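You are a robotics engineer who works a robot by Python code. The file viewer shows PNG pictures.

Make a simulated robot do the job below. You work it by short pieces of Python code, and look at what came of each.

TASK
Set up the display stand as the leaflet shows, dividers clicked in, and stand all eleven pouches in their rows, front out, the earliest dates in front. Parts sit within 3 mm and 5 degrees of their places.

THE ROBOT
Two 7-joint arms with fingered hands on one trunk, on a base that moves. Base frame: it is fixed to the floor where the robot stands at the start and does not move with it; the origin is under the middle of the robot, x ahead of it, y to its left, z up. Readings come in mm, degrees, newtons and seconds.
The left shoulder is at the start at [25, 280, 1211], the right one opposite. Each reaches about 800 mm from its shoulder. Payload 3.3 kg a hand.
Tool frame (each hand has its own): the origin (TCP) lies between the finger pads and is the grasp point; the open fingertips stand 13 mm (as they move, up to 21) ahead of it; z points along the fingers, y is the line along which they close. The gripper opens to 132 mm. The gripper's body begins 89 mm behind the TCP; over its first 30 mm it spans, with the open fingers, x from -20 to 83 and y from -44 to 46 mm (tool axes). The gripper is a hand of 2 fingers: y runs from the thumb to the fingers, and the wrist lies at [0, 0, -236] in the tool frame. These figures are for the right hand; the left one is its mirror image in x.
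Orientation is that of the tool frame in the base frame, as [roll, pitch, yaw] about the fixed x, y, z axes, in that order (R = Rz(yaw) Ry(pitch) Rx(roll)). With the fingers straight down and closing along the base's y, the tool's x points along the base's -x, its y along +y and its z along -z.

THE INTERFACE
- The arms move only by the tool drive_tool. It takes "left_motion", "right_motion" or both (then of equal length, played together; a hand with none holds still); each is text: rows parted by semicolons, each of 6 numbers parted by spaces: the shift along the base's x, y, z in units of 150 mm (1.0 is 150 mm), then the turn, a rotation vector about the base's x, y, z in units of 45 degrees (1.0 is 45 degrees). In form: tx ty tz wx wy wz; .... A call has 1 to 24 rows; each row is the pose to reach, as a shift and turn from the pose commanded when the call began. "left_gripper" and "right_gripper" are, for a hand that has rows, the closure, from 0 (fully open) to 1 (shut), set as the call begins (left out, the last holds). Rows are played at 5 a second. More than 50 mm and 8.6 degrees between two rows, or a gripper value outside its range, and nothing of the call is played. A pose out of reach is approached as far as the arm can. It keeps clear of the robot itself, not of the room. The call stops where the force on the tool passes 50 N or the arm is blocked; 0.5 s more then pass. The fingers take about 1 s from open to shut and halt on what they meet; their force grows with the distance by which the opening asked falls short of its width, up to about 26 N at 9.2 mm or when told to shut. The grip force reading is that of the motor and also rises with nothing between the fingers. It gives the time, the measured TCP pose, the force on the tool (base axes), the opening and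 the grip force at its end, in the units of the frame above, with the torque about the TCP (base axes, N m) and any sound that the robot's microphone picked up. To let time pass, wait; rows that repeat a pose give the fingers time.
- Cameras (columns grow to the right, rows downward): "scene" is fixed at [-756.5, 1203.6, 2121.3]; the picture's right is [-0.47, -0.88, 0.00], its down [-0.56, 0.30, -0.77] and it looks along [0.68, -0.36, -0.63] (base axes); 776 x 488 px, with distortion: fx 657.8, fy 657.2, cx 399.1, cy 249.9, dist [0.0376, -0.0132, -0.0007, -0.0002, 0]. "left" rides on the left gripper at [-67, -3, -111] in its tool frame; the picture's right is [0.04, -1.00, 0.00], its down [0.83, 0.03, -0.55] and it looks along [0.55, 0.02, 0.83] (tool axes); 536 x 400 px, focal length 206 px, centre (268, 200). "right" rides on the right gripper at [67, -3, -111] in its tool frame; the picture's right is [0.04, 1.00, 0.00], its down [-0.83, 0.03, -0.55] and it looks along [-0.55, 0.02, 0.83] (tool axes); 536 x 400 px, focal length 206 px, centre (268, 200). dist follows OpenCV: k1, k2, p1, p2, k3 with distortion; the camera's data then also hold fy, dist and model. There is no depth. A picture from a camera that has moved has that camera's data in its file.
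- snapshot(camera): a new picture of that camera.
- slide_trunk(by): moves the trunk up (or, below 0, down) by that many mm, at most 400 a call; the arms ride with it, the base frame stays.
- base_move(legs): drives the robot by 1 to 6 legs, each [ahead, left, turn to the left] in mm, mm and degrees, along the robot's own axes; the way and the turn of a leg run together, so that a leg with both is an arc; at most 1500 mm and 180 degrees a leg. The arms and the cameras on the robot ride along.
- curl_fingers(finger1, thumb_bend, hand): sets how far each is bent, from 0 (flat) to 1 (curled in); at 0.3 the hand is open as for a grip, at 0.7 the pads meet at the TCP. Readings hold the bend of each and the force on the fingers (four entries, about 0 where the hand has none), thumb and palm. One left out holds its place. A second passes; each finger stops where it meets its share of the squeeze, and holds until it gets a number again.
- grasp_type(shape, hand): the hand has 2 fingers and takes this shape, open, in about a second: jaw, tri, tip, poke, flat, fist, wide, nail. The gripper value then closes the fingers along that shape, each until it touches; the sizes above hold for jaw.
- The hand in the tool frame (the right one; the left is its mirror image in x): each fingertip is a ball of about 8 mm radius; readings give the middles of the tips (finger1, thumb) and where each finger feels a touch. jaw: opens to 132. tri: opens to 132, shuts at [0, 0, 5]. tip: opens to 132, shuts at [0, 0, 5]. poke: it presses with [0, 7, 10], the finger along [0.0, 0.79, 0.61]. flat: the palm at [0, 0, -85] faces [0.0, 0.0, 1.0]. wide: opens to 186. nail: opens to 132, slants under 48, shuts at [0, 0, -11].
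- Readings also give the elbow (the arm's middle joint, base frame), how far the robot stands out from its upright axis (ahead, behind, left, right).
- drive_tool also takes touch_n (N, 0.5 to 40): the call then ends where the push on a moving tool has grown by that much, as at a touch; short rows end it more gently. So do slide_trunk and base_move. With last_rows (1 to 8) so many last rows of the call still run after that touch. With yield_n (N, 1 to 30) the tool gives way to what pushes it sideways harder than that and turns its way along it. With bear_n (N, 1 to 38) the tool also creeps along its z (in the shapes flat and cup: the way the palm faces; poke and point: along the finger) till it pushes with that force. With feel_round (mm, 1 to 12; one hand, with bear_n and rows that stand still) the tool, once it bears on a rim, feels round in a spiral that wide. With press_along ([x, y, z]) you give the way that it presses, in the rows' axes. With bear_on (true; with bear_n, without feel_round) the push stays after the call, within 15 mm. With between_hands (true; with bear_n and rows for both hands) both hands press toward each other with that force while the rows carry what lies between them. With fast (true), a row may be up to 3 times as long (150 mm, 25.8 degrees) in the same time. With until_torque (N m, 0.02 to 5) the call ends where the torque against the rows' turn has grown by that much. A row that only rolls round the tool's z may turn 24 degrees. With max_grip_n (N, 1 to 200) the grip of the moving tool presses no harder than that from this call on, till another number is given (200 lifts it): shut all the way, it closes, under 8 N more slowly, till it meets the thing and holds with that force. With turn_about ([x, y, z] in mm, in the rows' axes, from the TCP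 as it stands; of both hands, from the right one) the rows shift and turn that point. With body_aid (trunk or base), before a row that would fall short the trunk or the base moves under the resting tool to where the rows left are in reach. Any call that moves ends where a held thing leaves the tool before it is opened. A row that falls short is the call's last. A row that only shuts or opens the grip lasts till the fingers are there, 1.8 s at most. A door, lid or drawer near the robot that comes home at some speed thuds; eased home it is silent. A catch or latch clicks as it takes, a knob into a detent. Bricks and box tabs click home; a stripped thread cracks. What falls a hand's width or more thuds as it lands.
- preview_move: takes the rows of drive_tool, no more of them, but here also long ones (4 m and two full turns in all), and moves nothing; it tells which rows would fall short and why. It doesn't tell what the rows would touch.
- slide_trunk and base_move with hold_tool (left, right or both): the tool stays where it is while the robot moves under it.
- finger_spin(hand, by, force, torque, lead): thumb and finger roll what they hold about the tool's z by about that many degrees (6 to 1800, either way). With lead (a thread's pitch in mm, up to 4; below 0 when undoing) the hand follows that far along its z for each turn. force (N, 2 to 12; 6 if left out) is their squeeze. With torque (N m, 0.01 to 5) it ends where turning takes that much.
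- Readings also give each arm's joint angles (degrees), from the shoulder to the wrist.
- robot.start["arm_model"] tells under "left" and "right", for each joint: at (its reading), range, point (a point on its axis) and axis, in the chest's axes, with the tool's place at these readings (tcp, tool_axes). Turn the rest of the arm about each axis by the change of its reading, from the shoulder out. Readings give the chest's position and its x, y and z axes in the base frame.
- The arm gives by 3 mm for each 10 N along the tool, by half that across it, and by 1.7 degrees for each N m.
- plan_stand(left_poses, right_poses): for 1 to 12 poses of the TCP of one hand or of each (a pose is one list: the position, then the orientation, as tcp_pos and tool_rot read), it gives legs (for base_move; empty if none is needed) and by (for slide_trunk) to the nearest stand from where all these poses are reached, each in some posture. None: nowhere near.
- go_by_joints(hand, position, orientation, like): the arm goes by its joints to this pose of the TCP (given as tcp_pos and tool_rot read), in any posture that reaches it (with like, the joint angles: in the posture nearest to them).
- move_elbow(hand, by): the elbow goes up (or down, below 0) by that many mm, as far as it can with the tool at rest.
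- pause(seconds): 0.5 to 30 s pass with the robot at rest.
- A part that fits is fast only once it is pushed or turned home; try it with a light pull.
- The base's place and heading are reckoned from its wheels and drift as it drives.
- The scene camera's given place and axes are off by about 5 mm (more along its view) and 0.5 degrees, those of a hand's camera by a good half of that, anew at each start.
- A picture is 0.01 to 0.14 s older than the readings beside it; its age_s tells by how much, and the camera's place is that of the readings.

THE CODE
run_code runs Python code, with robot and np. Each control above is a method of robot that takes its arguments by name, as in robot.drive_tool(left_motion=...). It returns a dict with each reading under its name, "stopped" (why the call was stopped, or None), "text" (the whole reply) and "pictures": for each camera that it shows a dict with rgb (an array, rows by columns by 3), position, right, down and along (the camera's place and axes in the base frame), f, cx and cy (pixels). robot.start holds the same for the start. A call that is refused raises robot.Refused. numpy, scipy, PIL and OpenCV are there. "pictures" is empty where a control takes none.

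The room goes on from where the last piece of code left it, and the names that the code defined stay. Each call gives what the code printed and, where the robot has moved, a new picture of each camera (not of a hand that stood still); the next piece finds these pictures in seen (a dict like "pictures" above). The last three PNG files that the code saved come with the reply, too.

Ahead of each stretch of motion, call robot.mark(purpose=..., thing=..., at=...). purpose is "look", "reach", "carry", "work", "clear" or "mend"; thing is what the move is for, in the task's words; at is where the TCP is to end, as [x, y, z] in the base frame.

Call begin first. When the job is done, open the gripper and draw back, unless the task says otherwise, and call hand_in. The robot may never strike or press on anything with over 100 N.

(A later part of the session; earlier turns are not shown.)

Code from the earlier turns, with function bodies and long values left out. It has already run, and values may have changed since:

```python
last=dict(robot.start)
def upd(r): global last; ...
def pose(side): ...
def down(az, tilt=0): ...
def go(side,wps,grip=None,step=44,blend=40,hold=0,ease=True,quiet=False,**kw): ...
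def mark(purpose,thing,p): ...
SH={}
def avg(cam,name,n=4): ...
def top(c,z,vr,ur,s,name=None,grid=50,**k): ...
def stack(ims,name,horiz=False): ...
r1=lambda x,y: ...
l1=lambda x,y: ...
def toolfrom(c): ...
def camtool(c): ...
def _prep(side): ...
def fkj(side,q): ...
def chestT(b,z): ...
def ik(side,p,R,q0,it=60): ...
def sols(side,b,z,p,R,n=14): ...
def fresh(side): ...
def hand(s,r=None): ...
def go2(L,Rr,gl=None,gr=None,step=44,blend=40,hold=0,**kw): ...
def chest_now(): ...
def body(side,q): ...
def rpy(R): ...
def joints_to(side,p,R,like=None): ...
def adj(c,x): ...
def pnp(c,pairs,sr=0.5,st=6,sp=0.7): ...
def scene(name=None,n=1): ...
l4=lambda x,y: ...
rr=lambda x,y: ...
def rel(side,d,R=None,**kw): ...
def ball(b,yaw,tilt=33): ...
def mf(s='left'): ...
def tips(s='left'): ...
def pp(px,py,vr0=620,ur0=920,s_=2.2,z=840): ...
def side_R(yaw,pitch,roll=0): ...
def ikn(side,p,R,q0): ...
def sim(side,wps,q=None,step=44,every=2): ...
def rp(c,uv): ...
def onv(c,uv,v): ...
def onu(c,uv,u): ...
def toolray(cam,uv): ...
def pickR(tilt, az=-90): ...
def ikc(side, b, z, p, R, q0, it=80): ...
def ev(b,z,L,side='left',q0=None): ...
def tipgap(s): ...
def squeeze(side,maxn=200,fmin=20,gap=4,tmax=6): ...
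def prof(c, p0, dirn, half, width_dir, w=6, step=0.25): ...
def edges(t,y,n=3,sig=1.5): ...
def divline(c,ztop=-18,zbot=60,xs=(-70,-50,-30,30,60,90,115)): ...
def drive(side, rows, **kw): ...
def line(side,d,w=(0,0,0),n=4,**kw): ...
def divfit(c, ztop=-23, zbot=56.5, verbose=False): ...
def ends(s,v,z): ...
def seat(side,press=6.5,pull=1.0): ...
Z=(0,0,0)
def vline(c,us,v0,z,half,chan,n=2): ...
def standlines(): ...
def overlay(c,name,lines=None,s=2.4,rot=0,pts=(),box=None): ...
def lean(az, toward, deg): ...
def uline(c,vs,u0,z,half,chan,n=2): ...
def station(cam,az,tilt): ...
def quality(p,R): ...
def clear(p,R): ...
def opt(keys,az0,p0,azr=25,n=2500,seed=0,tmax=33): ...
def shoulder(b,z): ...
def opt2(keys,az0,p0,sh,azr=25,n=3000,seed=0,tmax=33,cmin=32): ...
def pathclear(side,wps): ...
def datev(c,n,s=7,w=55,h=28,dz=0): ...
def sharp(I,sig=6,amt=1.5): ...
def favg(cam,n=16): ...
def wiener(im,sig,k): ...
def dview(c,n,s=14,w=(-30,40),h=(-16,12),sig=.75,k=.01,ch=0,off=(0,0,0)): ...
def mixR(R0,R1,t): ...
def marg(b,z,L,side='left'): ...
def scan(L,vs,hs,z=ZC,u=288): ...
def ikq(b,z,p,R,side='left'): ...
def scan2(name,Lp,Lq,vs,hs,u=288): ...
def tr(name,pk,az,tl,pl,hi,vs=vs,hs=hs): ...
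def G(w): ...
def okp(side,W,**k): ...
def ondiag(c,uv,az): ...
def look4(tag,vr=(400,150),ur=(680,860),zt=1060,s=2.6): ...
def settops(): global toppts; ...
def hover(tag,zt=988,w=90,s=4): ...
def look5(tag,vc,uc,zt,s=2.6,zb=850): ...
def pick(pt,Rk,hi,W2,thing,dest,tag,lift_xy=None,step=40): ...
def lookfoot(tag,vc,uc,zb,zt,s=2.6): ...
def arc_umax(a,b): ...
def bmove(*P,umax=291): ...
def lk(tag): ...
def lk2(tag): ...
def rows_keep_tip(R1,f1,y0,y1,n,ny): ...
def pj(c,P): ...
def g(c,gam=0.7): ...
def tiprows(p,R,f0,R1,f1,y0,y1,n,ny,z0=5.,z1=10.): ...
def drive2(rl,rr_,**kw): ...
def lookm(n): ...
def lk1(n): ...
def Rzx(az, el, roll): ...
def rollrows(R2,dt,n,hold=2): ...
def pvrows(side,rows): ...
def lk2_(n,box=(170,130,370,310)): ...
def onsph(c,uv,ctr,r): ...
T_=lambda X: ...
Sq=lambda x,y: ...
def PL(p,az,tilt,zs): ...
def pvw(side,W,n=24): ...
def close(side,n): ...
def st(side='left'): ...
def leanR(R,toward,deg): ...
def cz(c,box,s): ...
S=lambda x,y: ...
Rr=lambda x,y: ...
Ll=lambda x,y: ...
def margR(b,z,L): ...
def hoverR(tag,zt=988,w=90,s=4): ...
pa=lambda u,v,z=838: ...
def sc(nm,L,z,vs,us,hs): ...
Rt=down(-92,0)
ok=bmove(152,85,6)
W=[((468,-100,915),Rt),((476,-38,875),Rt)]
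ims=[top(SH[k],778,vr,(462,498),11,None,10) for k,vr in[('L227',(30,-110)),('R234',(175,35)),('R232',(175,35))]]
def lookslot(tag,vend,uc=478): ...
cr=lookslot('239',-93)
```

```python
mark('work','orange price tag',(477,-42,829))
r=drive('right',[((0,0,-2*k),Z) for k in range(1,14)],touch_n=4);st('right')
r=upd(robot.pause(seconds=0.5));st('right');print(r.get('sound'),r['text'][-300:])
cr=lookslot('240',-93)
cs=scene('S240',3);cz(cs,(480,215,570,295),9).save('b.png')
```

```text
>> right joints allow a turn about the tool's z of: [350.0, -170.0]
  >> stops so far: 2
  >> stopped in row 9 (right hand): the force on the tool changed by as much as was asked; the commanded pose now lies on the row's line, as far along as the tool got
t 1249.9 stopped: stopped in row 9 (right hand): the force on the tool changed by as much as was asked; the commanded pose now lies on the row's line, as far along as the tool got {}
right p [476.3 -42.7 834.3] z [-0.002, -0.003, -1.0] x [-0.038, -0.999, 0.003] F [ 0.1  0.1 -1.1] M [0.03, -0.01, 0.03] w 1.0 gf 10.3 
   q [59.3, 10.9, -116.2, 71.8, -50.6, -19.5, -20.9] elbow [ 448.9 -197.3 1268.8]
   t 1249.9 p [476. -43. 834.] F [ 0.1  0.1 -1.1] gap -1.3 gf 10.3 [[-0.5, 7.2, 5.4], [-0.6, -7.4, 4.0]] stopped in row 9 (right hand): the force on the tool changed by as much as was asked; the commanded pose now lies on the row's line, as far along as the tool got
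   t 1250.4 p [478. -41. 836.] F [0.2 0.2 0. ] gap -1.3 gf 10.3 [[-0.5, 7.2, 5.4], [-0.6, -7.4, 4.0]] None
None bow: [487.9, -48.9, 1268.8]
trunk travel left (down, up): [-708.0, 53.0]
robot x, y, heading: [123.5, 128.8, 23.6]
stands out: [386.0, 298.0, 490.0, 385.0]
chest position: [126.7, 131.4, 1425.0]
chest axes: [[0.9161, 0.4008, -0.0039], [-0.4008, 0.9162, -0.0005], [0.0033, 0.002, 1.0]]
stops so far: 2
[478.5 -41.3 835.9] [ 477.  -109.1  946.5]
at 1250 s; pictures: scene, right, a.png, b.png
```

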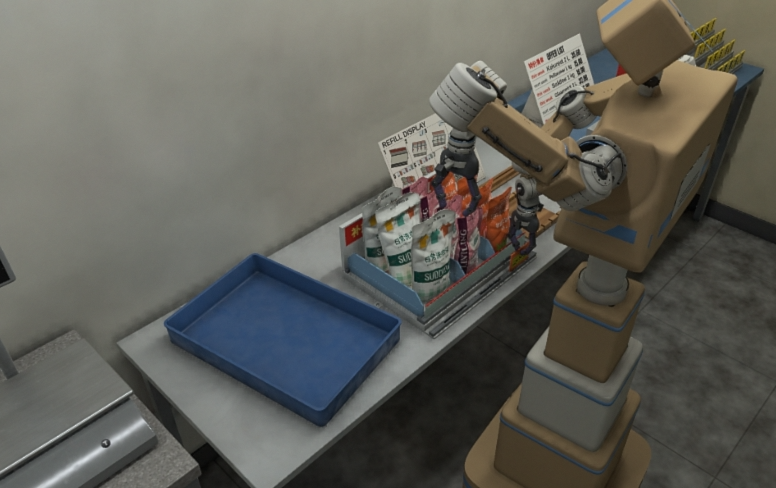

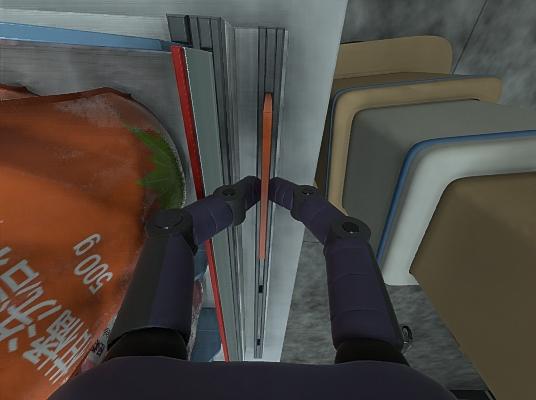

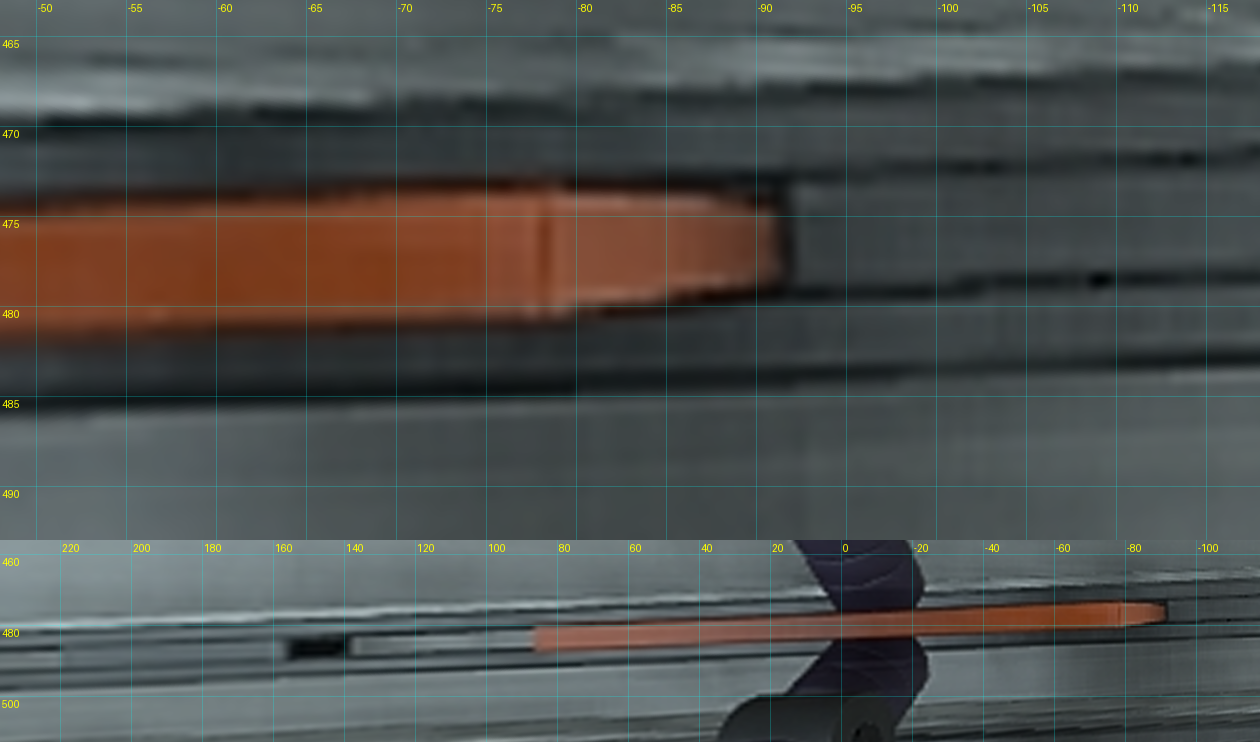

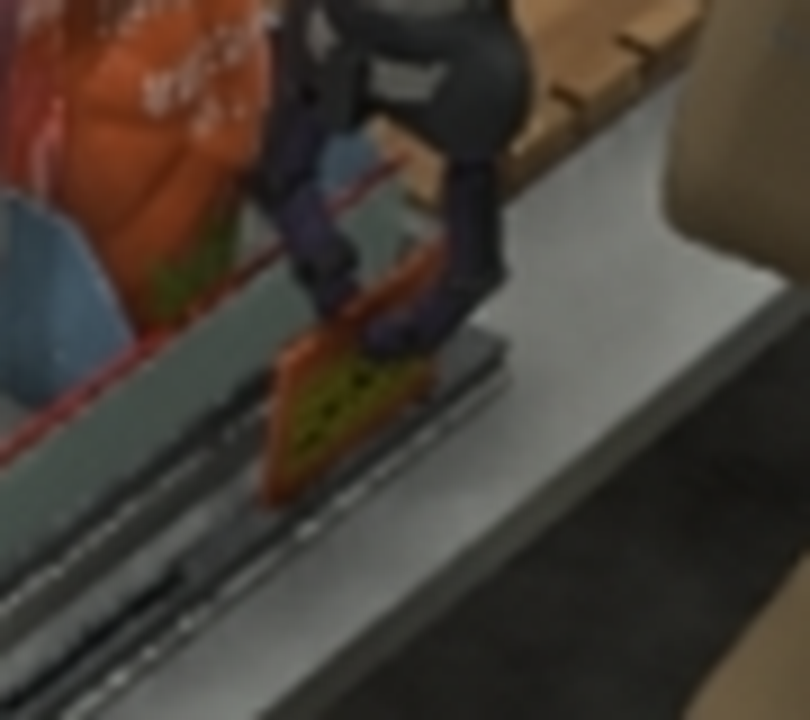

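```python
r=drive('right',[((-1,-0.5,-1.5*k),Z) for k in range(1,9)],touch_n=10,max_grip_n=16);st('right')
cr=lookslot('241',-93)
a=SH['R240']
stack([cz(a,(235,80,300,275),4.5),cz(cr,(235,80,300,275),4.5)],'b.png',True);
```

```text
>> right joints allow a turn about the tool's z of: [350.0, -170.0]
  >> stops so far: 2
  >> stopped in row 8 (right hand): the force on the tool changed by as much as was asked; the commanded pose now lies on the row's line, as far along as the tool got
t 1252.7 stopped: stopped in row 8 (right hand): the force on the tool changed by as much as was asked; the commanded pose now lies on the row's line, as far along as the tool got {}
right p [476.3 -40.8 827.7] z [-0.0, -0.002, -1.0] x [-0.038, -0.999, 0.002] F [ 0.4 -1.4  3.3] M [-0.01, -0.01, -0.01] w 1.9 gf 15.7 
   q [58.3, 10.4, -116.6, 69.9, -49.4, -19.2, -22.1] elbow [ 448.5 -197.2 1260.9]
   t 1252.7 p [476. -41. 828.] F [ 0.4 -1.4  3.3] gap -1.3 gf 15.7 [[-0.5, 7.2, 5.4], [-0.6, -7.4, 4.0]] stopped in row 8 (right hand): the force on the tool changed by as much as was asked; the commanded pose now lies on the row's line, as far along as the tool got
[476.3 -40.8 827.7] [ 476.8 -108.8  936.1]
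at 1253 s; pictures: scene, right, a.png, b.png
```

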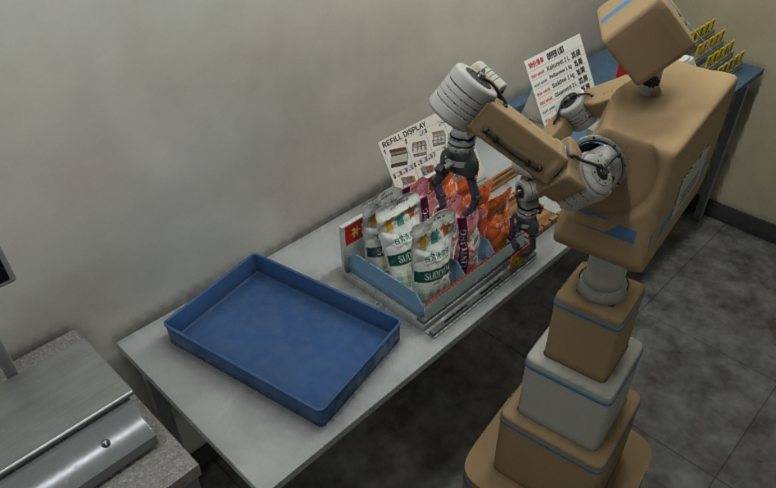

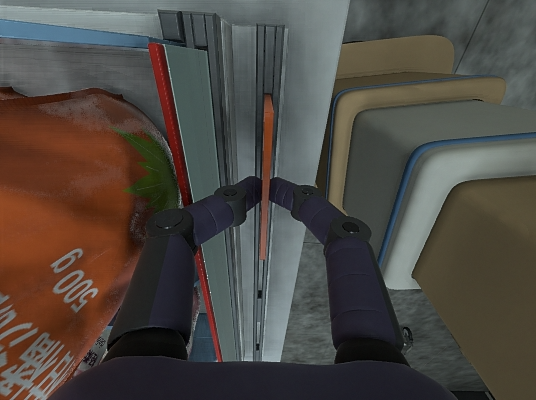

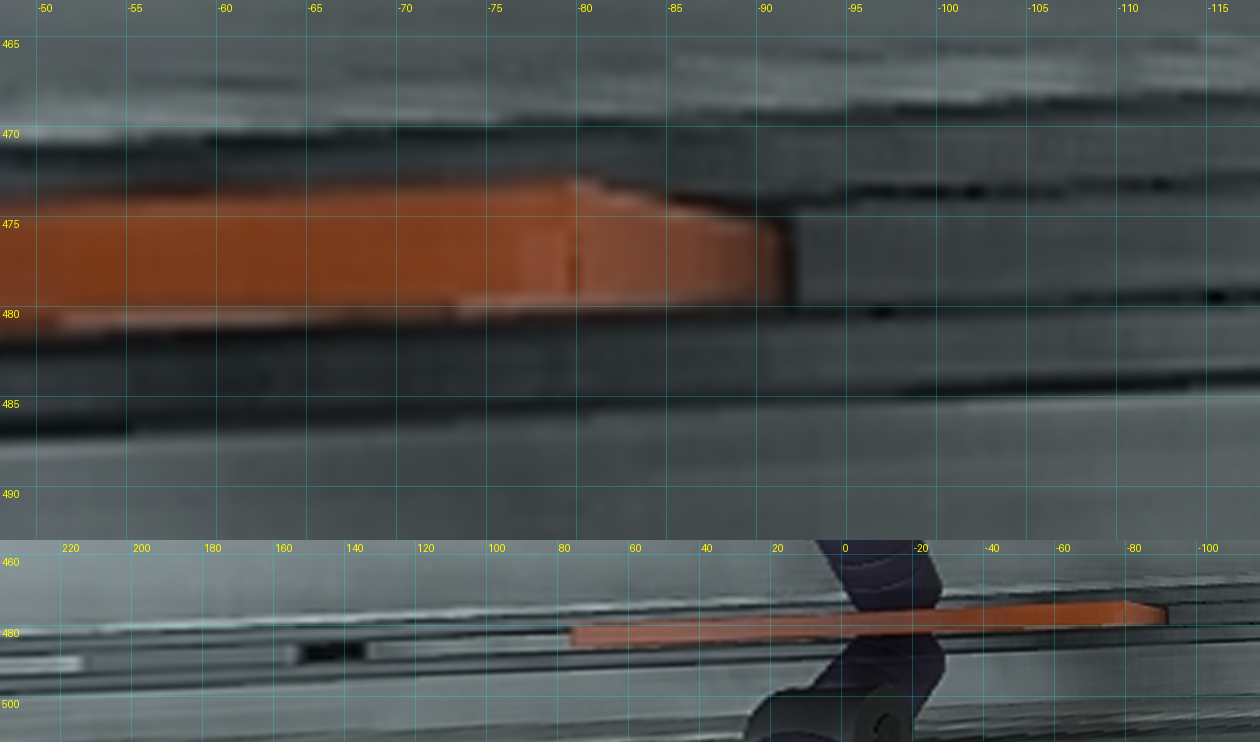

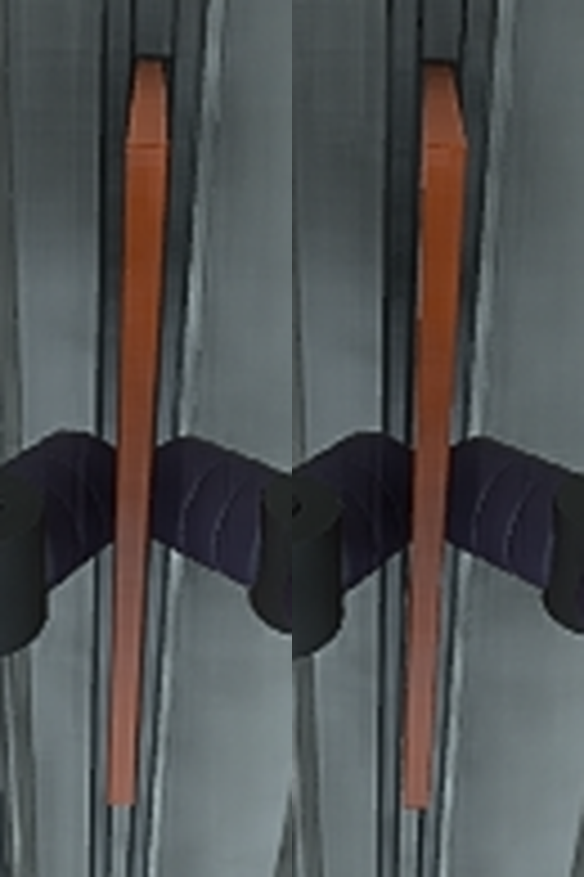

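```python
r=drive('right',[((0,0,-1*k),Z) for k in range(1,8)],touch_n=12,max_grip_n=20);st('right');print(r['text'][:400])
cr=avg('right','R242',3);print(cr['position'])
stack([cz(SH['R241'],(235,80,300,275),4.5),cz(cr,(235,80,300,275),4.5),cz(cr,(140,140,280,280),6.2)],'b.png',True);
```

```text
>> right joints allow a turn about the tool's z of: [350.0, -170.0]
  >> stops so far: 2
  >> stopped in row 7 (right hand): the force on the tool changed by as much as was asked; the commanded pose now lies on the row's line, as far along as the tool got
t 1254.6 stopped: stopped in row 7 (right hand): the force on the tool changed by as much as was asked; the commanded pose now lies on the row's line, as far along as the tool got {}
right p [476.4 -40.5 827.3] z [-0.0, -0.002, -1.0] x [-0.038, -0.999, 0.002] F [-1.5 -0.1  3.9] M [-0.0, -0.01, 0.0] w 2.0 gf 20.2 
   q [58.2, 10.3, -116.5, 69.7, -49.4, -19.2, -22.2] elbow [ 447.3 -195.3 1261.3]
   t 1254.6 p [476. -40. 827.] F [-1.5 -0.1  3.9] gap -0.6 gf 20.2 [[-0.5, 7.2, 5.4], [-0.3, -8.0, 2.7]] stopped in row 7 (right hand): the force on the tool changed by as much as was asked; the commanded pose now lies on the row's line, as far along as the tool got
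clock: 1254.6
left_tcp_pos: [299.1, 495.3, 1241.2]
left_tool_rot: [179.7, 4.8, -65.3]
left_ft_force: [0.4, 0.7, 0.4]
left_ft_torque: [0.0, 0.01, 0.03]
left_gripper_width: 44.7
left_finger_force: 0.0
left_shape: jaw
left_bend: [0.57, 0.56]
left_finger forces: [0.0, 0.0, 0.1, 0.1, 0.0, 0.0]
left_fingertips: [[0.4, 29.6, 5.3], [0.2, -30.7, 5.6]]
left_joint angles: [135.8, 33.0, -119.9, 128.0, -70.2, 
[ 476.8 -108.5  935.7]
at 1255 s; pictures: scene, b.png
```

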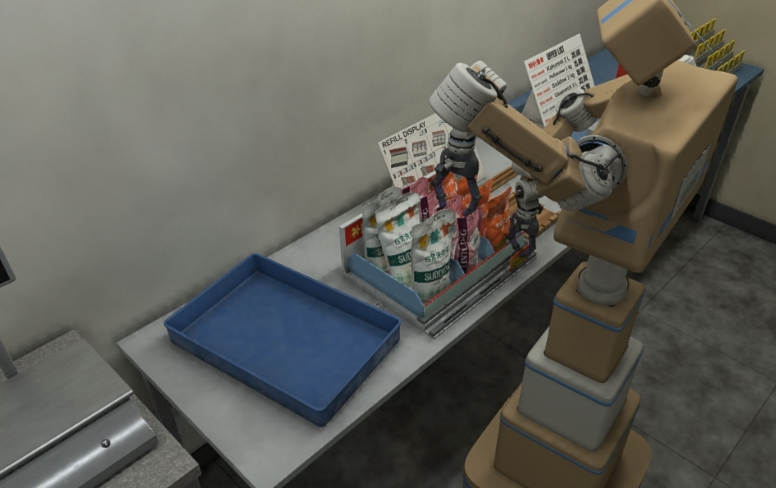

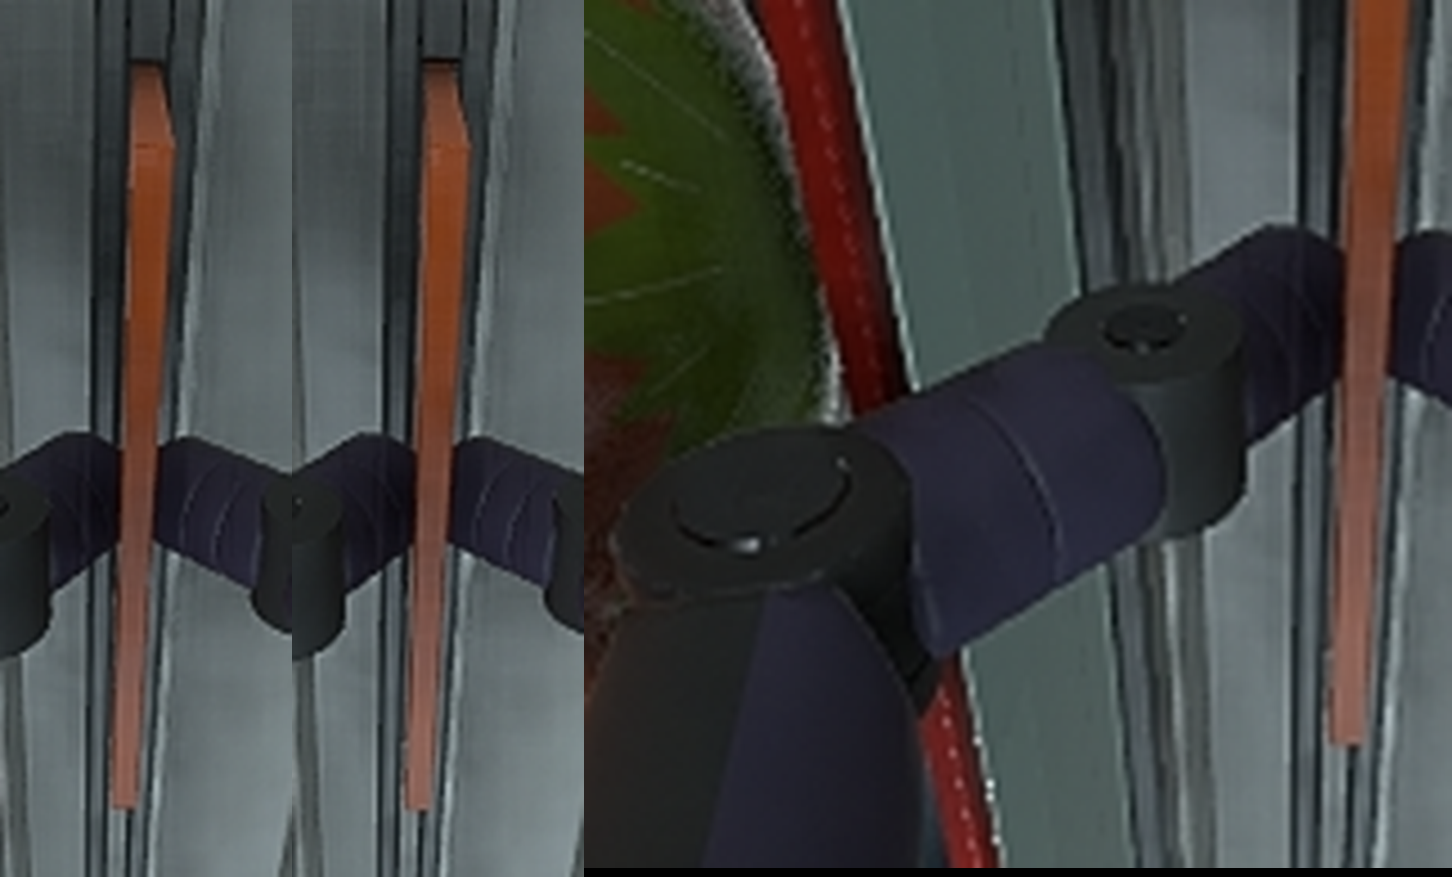

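```python
print({k:v for k,v in last.items() if k.startswith('right') and ('touch' in k or 'finger' in k)})
mark('clear','orange price tag',(474,-60,900))
r=drive('right',[((0,0,1),Z),((0,0,1.5),Z),((0,0,2),Z),((0,0,3),Z),((0,0,6),Z),((0,0,12),Z),((0,0,22),Z),((0,0,36),Z)],right_gripper=G(10));st('right')
cr=avg('right','R243',4);p,R=pose('right');print(cr['position'])
stack([top(cr,835,(20,-110),(462,492),10,None,5),top(cr,778,(20,-110),(462,492),10,None,5)],'a.png')
cs=scene('S243',3);cz(cs,(480,215,570,295),9).save('b.png')
```

```text
{'right_finger_force': 20.2, 'right_finger forces': [20.2, 0.1, 0.0, 0.0, 20.9, 0.1], 'right_fingertips': [[-0.5, 7.2, 5.4], [-0.3, -8.0, 2.7]], 'right_touch': [[0.0, 2.7, 3.4], [-0.3, -2.8, 3.4]]}
  >> right joints allow a turn about the tool's z of: [360.0, -170.0]
  >> stops so far: 2
t 1256.6 stopped: None {}
right p [475.8 -40.9 862.1] z [-0.0, -0.002, -1.0] x [-0.038, -0.999, 0.002] F [-1.1 -0.4 -0.9] M [-0.04, 0.05, -0.01] w 10.3 gf 0.0 
   q [62.1, 13.4, -114.0, 79.4, -55.0, -21.5, -17.0] elbow [ 457.6 -209.4 1280.2]
   t 1256.6 p [476. -41. 862.] F [-1.1 -0.4 -0.9] gap 9.6 gf 0.0 [[-0.5, 12.9, 5.9], [-0.1, -12.7, 4.9]] None
[ 476.7 -108.8  971.7]
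at 1257 s; pictures: scene, right, a.png, b.png
```

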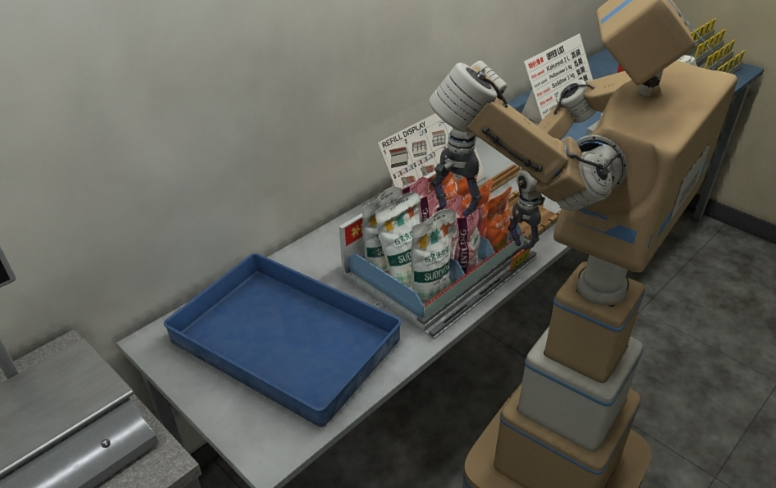

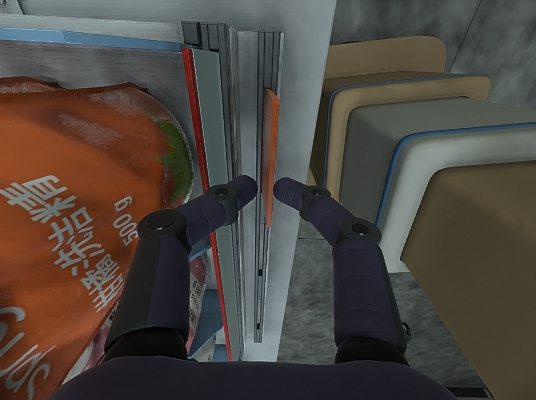

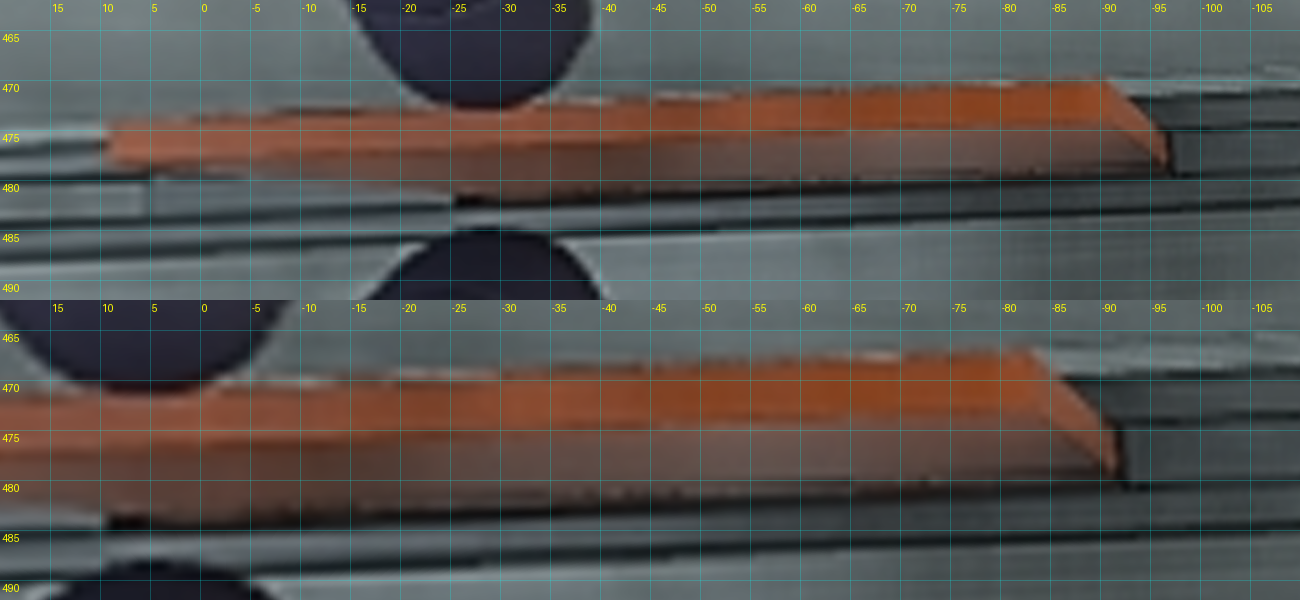

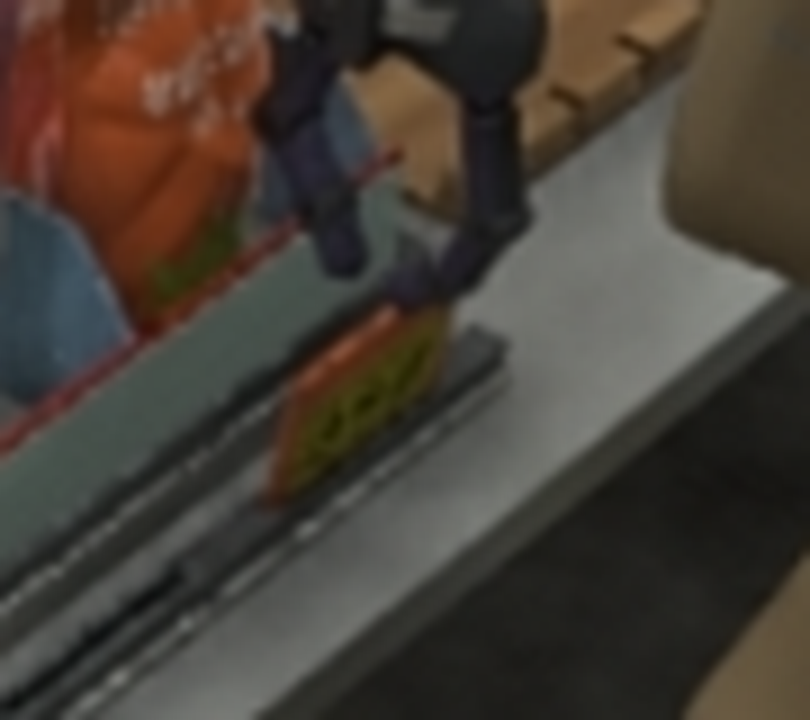

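```python
mark('mend','orange price tag',(479,-41,837))
r=drive('right',[((-2,0,-4),Z),((-4.3,0,-10),Z),((-4.3,0,-17),Z),((-4.3,0,-22),Z),((-4.3,0,-25),Z),((-3,0,-25),Z),((-1.5,0,-25),Z),((0,0,-25),Z),((1.3,0,-25),Z),((2.5,0,-25),Z),((3.3,0,-25),Z),((3.3,0,-25),Z)]);st('right')
cr=avg('right','R244',4);p,R=pose('right');print(cr['position'])
stack([top(cr,835,(20,-110),(462,492),10,None,5),top(cr,778,(20,-110),(462,492),10,None,5)],'a.png');
```

```text
>> right joints allow a turn about the tool's z of: [350.0, -170.0]
  >> stops so far: 2
t 1259.2 stopped: None {}
right p [479.9 -40.9 837.1] z [-0.002, -0.002, -1.0] x [-0.038, -0.999, 0.002] F [-0.8 -0.4  0.2] M [0.02, -0.03, -0.01] w 10.3 gf 0.0 
   q [59.3, 11.2, -115.3, 71.8, -51.3, -19.6, -21.5] elbow [ 449.9 -197.7 1268.5]
   t 1259.2 p [480. -41. 837.] F [-0.8 -0.4  0.2] gap 9.6 gf 0.0 [[-0.5, 12.9, 5.9], [-0.1, -12.7, 4.9]] None
[ 479.6 -108.5  948.3]
at 1259 s; pictures: scene, right, a.png
```

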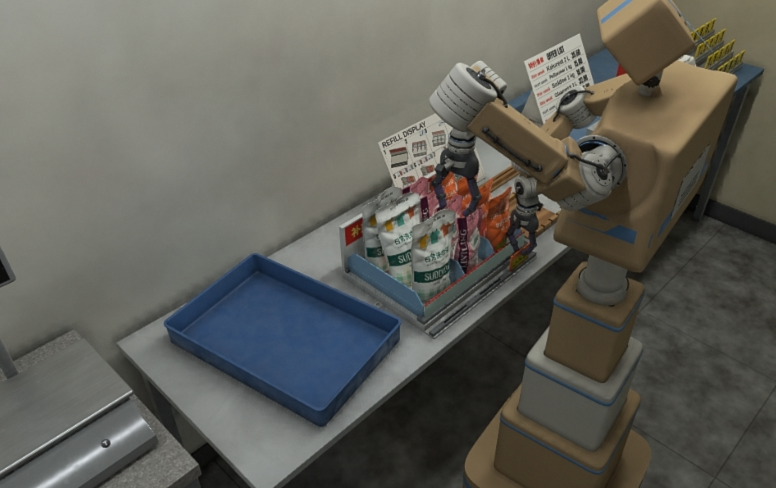

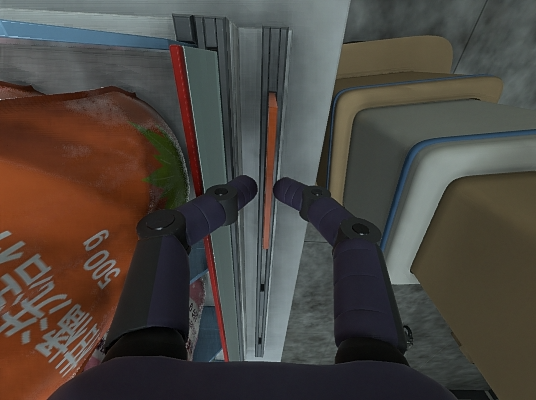

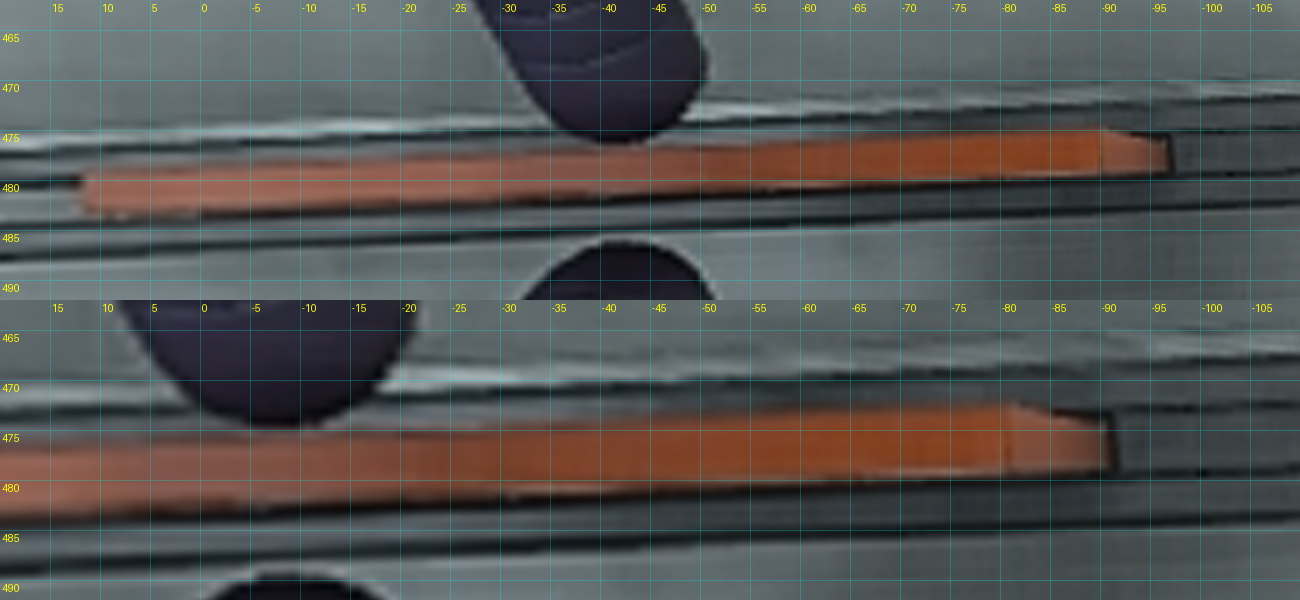

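```python
mark('clear','orange price tag',(474,-60,900))
r=drive('right',[((-1.5,0,2),Z),((-2,0,8),Z),((-2,0,20),Z),((-3,0,38),Z),((-4,-5,60),Z)]);st('right')
c=avg('right','R245',3)
A=stack([top(c,835,(20,-110),(462,492),7,None,5),top(c,778,(20,-110),(462,492),7,None,5)],'b.png')
mark('reach','white price tag',(542,-498,831))
ok=bmove(188,-135,6);st('right')
W=[((525,-400,905),Rt),((542,-499,875),Rt)]
if ok and pvw('right',W):
    r=go('right',W,quiet=True,grip=G(26),hold=1);st('right')
    cr=avg('right','R246',3);p,R=pose('right');print(p.round(1),cr['position'])
    top(cr,838,(-437,-557),(505,575),9,'a.png',10,marks=[(p[1],p[0])])
```

```text
>> right joints allow a turn about the tool's z of: [200.0, -180.0]
  >> stops so far: 2
t 1260.8 stopped: None {}
right p [474.1 -48.8 898. ] z [-0.0, -0.002, -1.0] x [-0.038, -0.999, 0.002] F [ 0.4 -0.4  0.3] M [0.0, -0.02, 0.0] w 10.3 gf 0.1 
   q [65.9, 17.0, -111.1, 88.9, -61.0, -22.7, -11.8] elbow [ 465.9 -225.4 1301.6]
   t 1260.8 p [474. -49. 898.] F [ 0.4 -0.4  0.3] gap 9.6 gf 0.1 [[-0.5, 12.9, 5.9], [-0.1, -12.7, 4.9]] None
base None [ 190.3 -140.4    6.2] chest z 1425.5
   t 1262.6 p [ 508. -268.  898.] F [-0.4  0.  -0.5] gap 9.6 gf 0.1 [[-0.5, 12.9, 5.9], [-0.1, -12.7, 4.9]] None
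every row is in reach
  >> right joints allow a turn about the tool's z of: [240.0, -130.0]
  >> stops so far: 2
   t 1264.7 p [ 542. -500.  874.] F [1.  1.4 1.1] gap 25.3 gf 0.0 [[-0.5, 20.5, 4.6], [0.1, -20.8, 4.5]] None
[ 542.1 -499.6  873.6] [ 542.2 -567.4  983.9]
at 1265 s; pictures: scene, right, left, b.png, a.png
```

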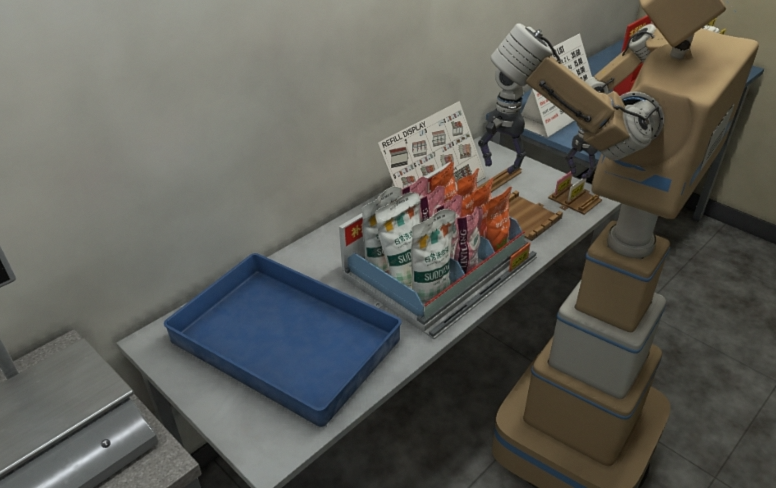

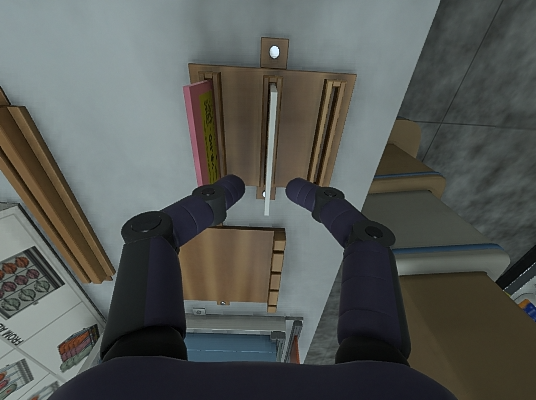

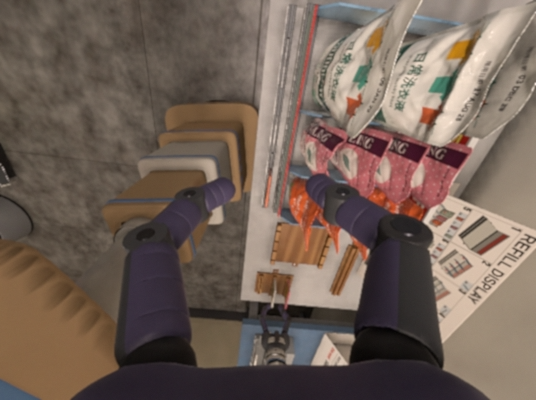

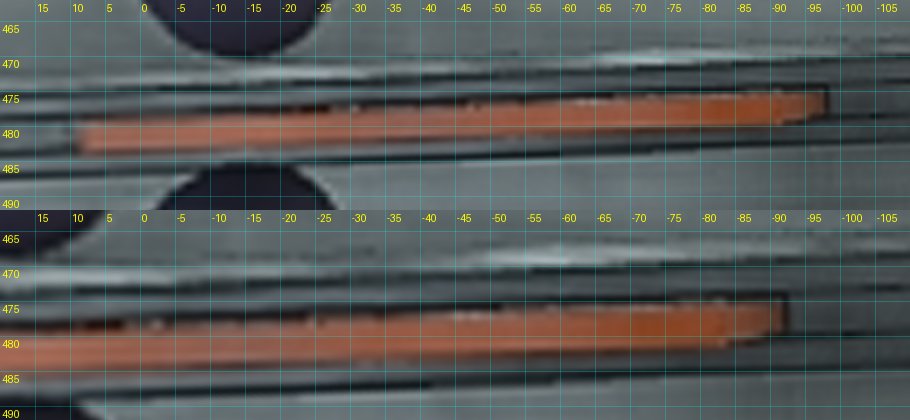

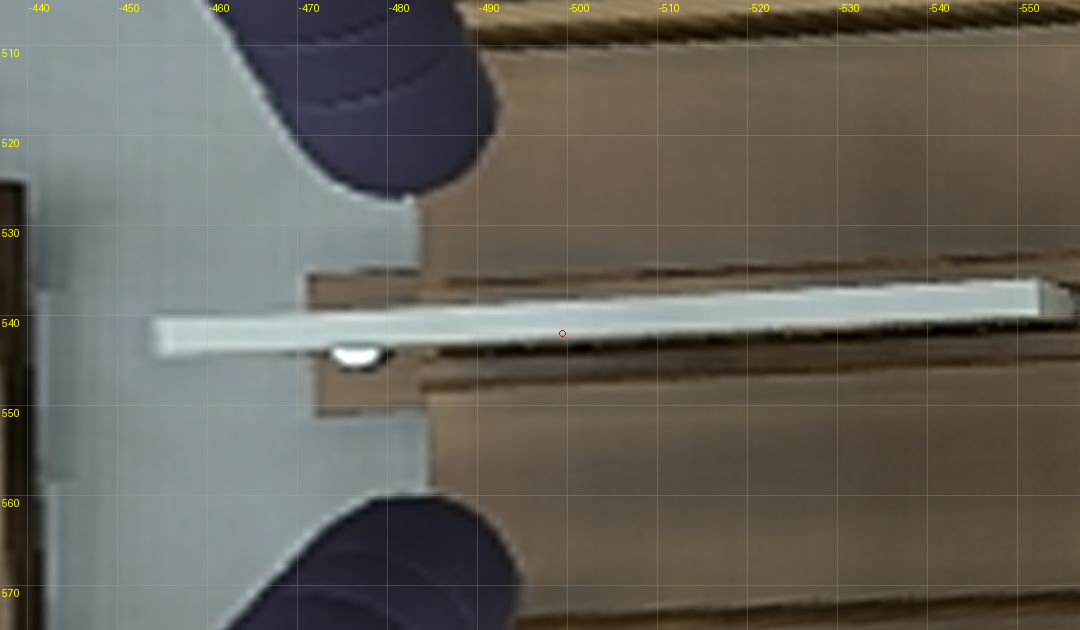

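```python
Rt=down(-92.4,0)
r=go('right',[((539.5,-503.4,858),Rt),((539.5,-503.4,834.5),Rt)],step=8,quiet=True,touch_n=3,hold=1);st('right')
if not r['stopped']:
    close('right',10)
    c0=avg('right','R247a',2);zpick=c0['position'][2];print(c0['position'])
    mark('carry','white price tag',(489,270,831))
    r=go('right',[((539.5,-503.4,872),Rt)],step=8,quiet=True,touch_n=8);st('right')
    cr=avg('right','R247',3)
    stack([cz(c0,(200,60,340,290),3.8),cz(cr,(200,60,340,290),3.8)],'a.png',True);
```

```text
>> right joints allow a turn about the tool's z of: [360.0, -130.0]
  >> stops so far: 2
   t 1266.8 p [ 540. -503.  836.] F [ 0.2 -0.2 -1.3] gap 25.3 gf 0.0 [[-0.5, 20.5, 4.6], [0.1, -20.8, 4.5]] None
closed 1268.4 gap 1.6 gf 10.1 [[0.2, 8.9, 4.9], [-0.8, -8.6, 3.9]] [0.1 0.  0.1]
[ 538.3 -571.5  945.9]
  >> right joints allow a turn about the tool's z of: [240.0, -130.0]
  >> stops so far: 2
   t 1270.4 p [ 541. -504.  874.] F [ 0.5  0.  -1.1] gap 0.3 gf 10.0 [[0.2, 8.9, 4.9], [0.0, -7.4, 4.5]] None
at 1270 s; pictures: scene, right, a.png
```

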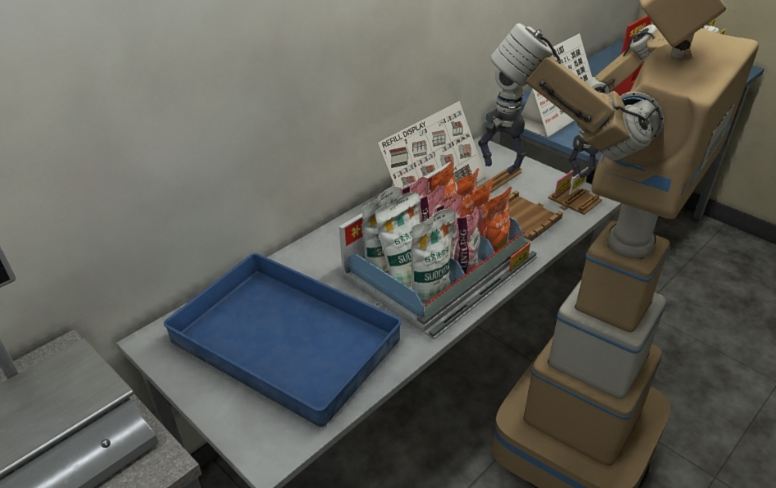

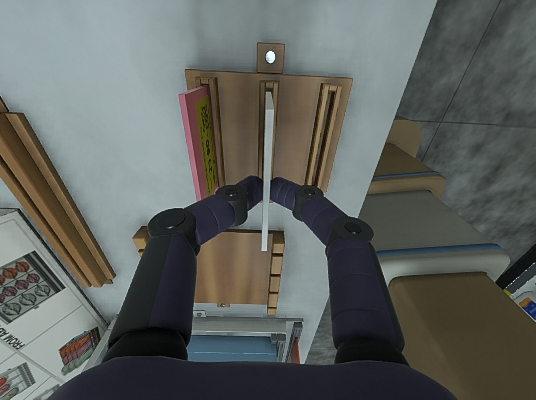

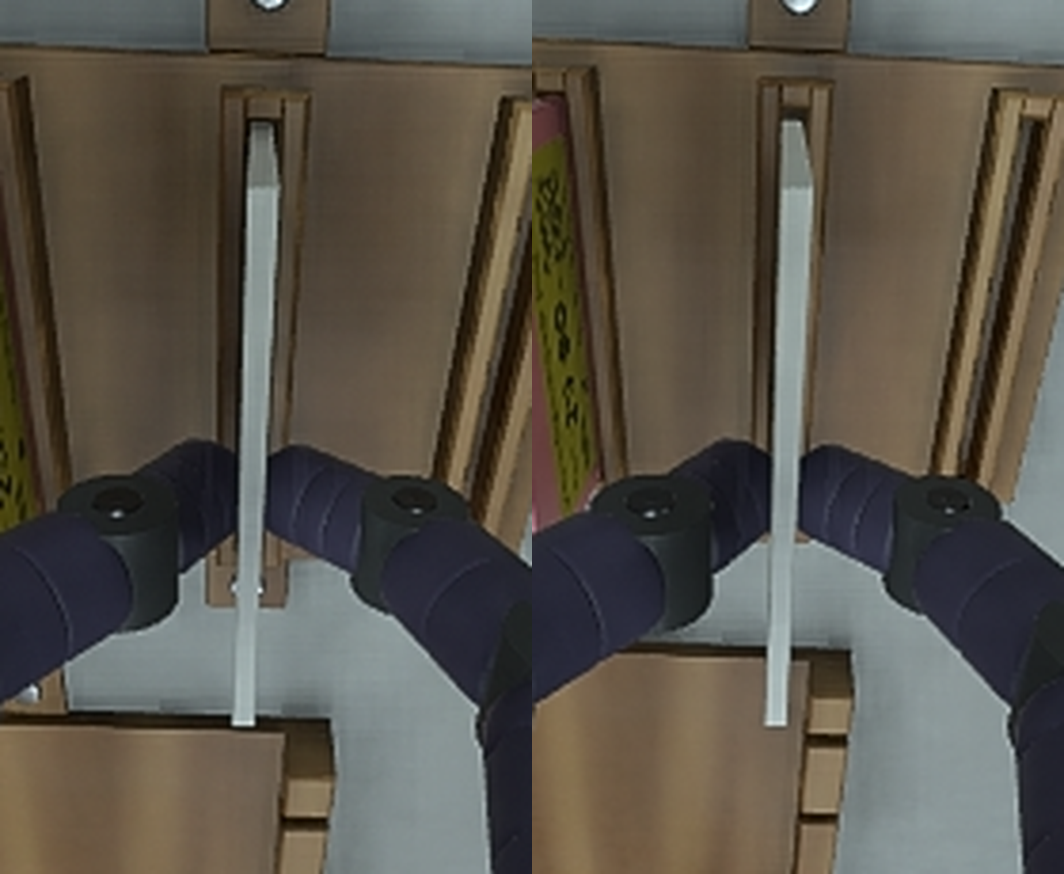

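```python
r=go('right',[((530,-485,915),Rt),((495,-400,935),Rt)],quiet=True);st('right')
ok=bmove(162,385,6);st('right')
W=[((478,205,920),Rt),((490,264,878),Rt)]
if ok and pvw('right',W):
    r=go('right',W,quiet=True,step=30,hold=1);st('right')
    cr=lookslot('248',214,490)
```

```text
>> right joints allow a turn about the tool's z of: [200.0, -160.0]
  >> stops so far: 2
   t 1272.5 p [ 493. -402.  934.] F [ 0.3 -0.4 -0.5] gap 0.3 gf 9.9 [[0.2, 8.9, 4.9], [0.0, -7.4, 4.5]] None
base None [162.8 396.8   4.8] chest z 1425.8
   t 1275.7 p [462. 122. 935.] F [-0.6  0.1 -0.2] gap 0.3 gf 10.2 [[0.2, 8.9, 4.9], [0.0, -7.4, 4.5]] None
every row is in reach
  >> right joints allow a turn about the tool's z of: [360.0, -170.0]
  >> stops so far: 2
   t 1277.4 p [489. 267. 879.] F [ 0.5 -0.4  0.2] gap 0.3 gf 9.7 [[0.2, 8.9, 4.9], [0.0, -7.4, 4.5]] None
[488.9 266.6 878.6] [487.7 199.  988.7]
at 1277 s; pictures: scene, right, left, a.png
```

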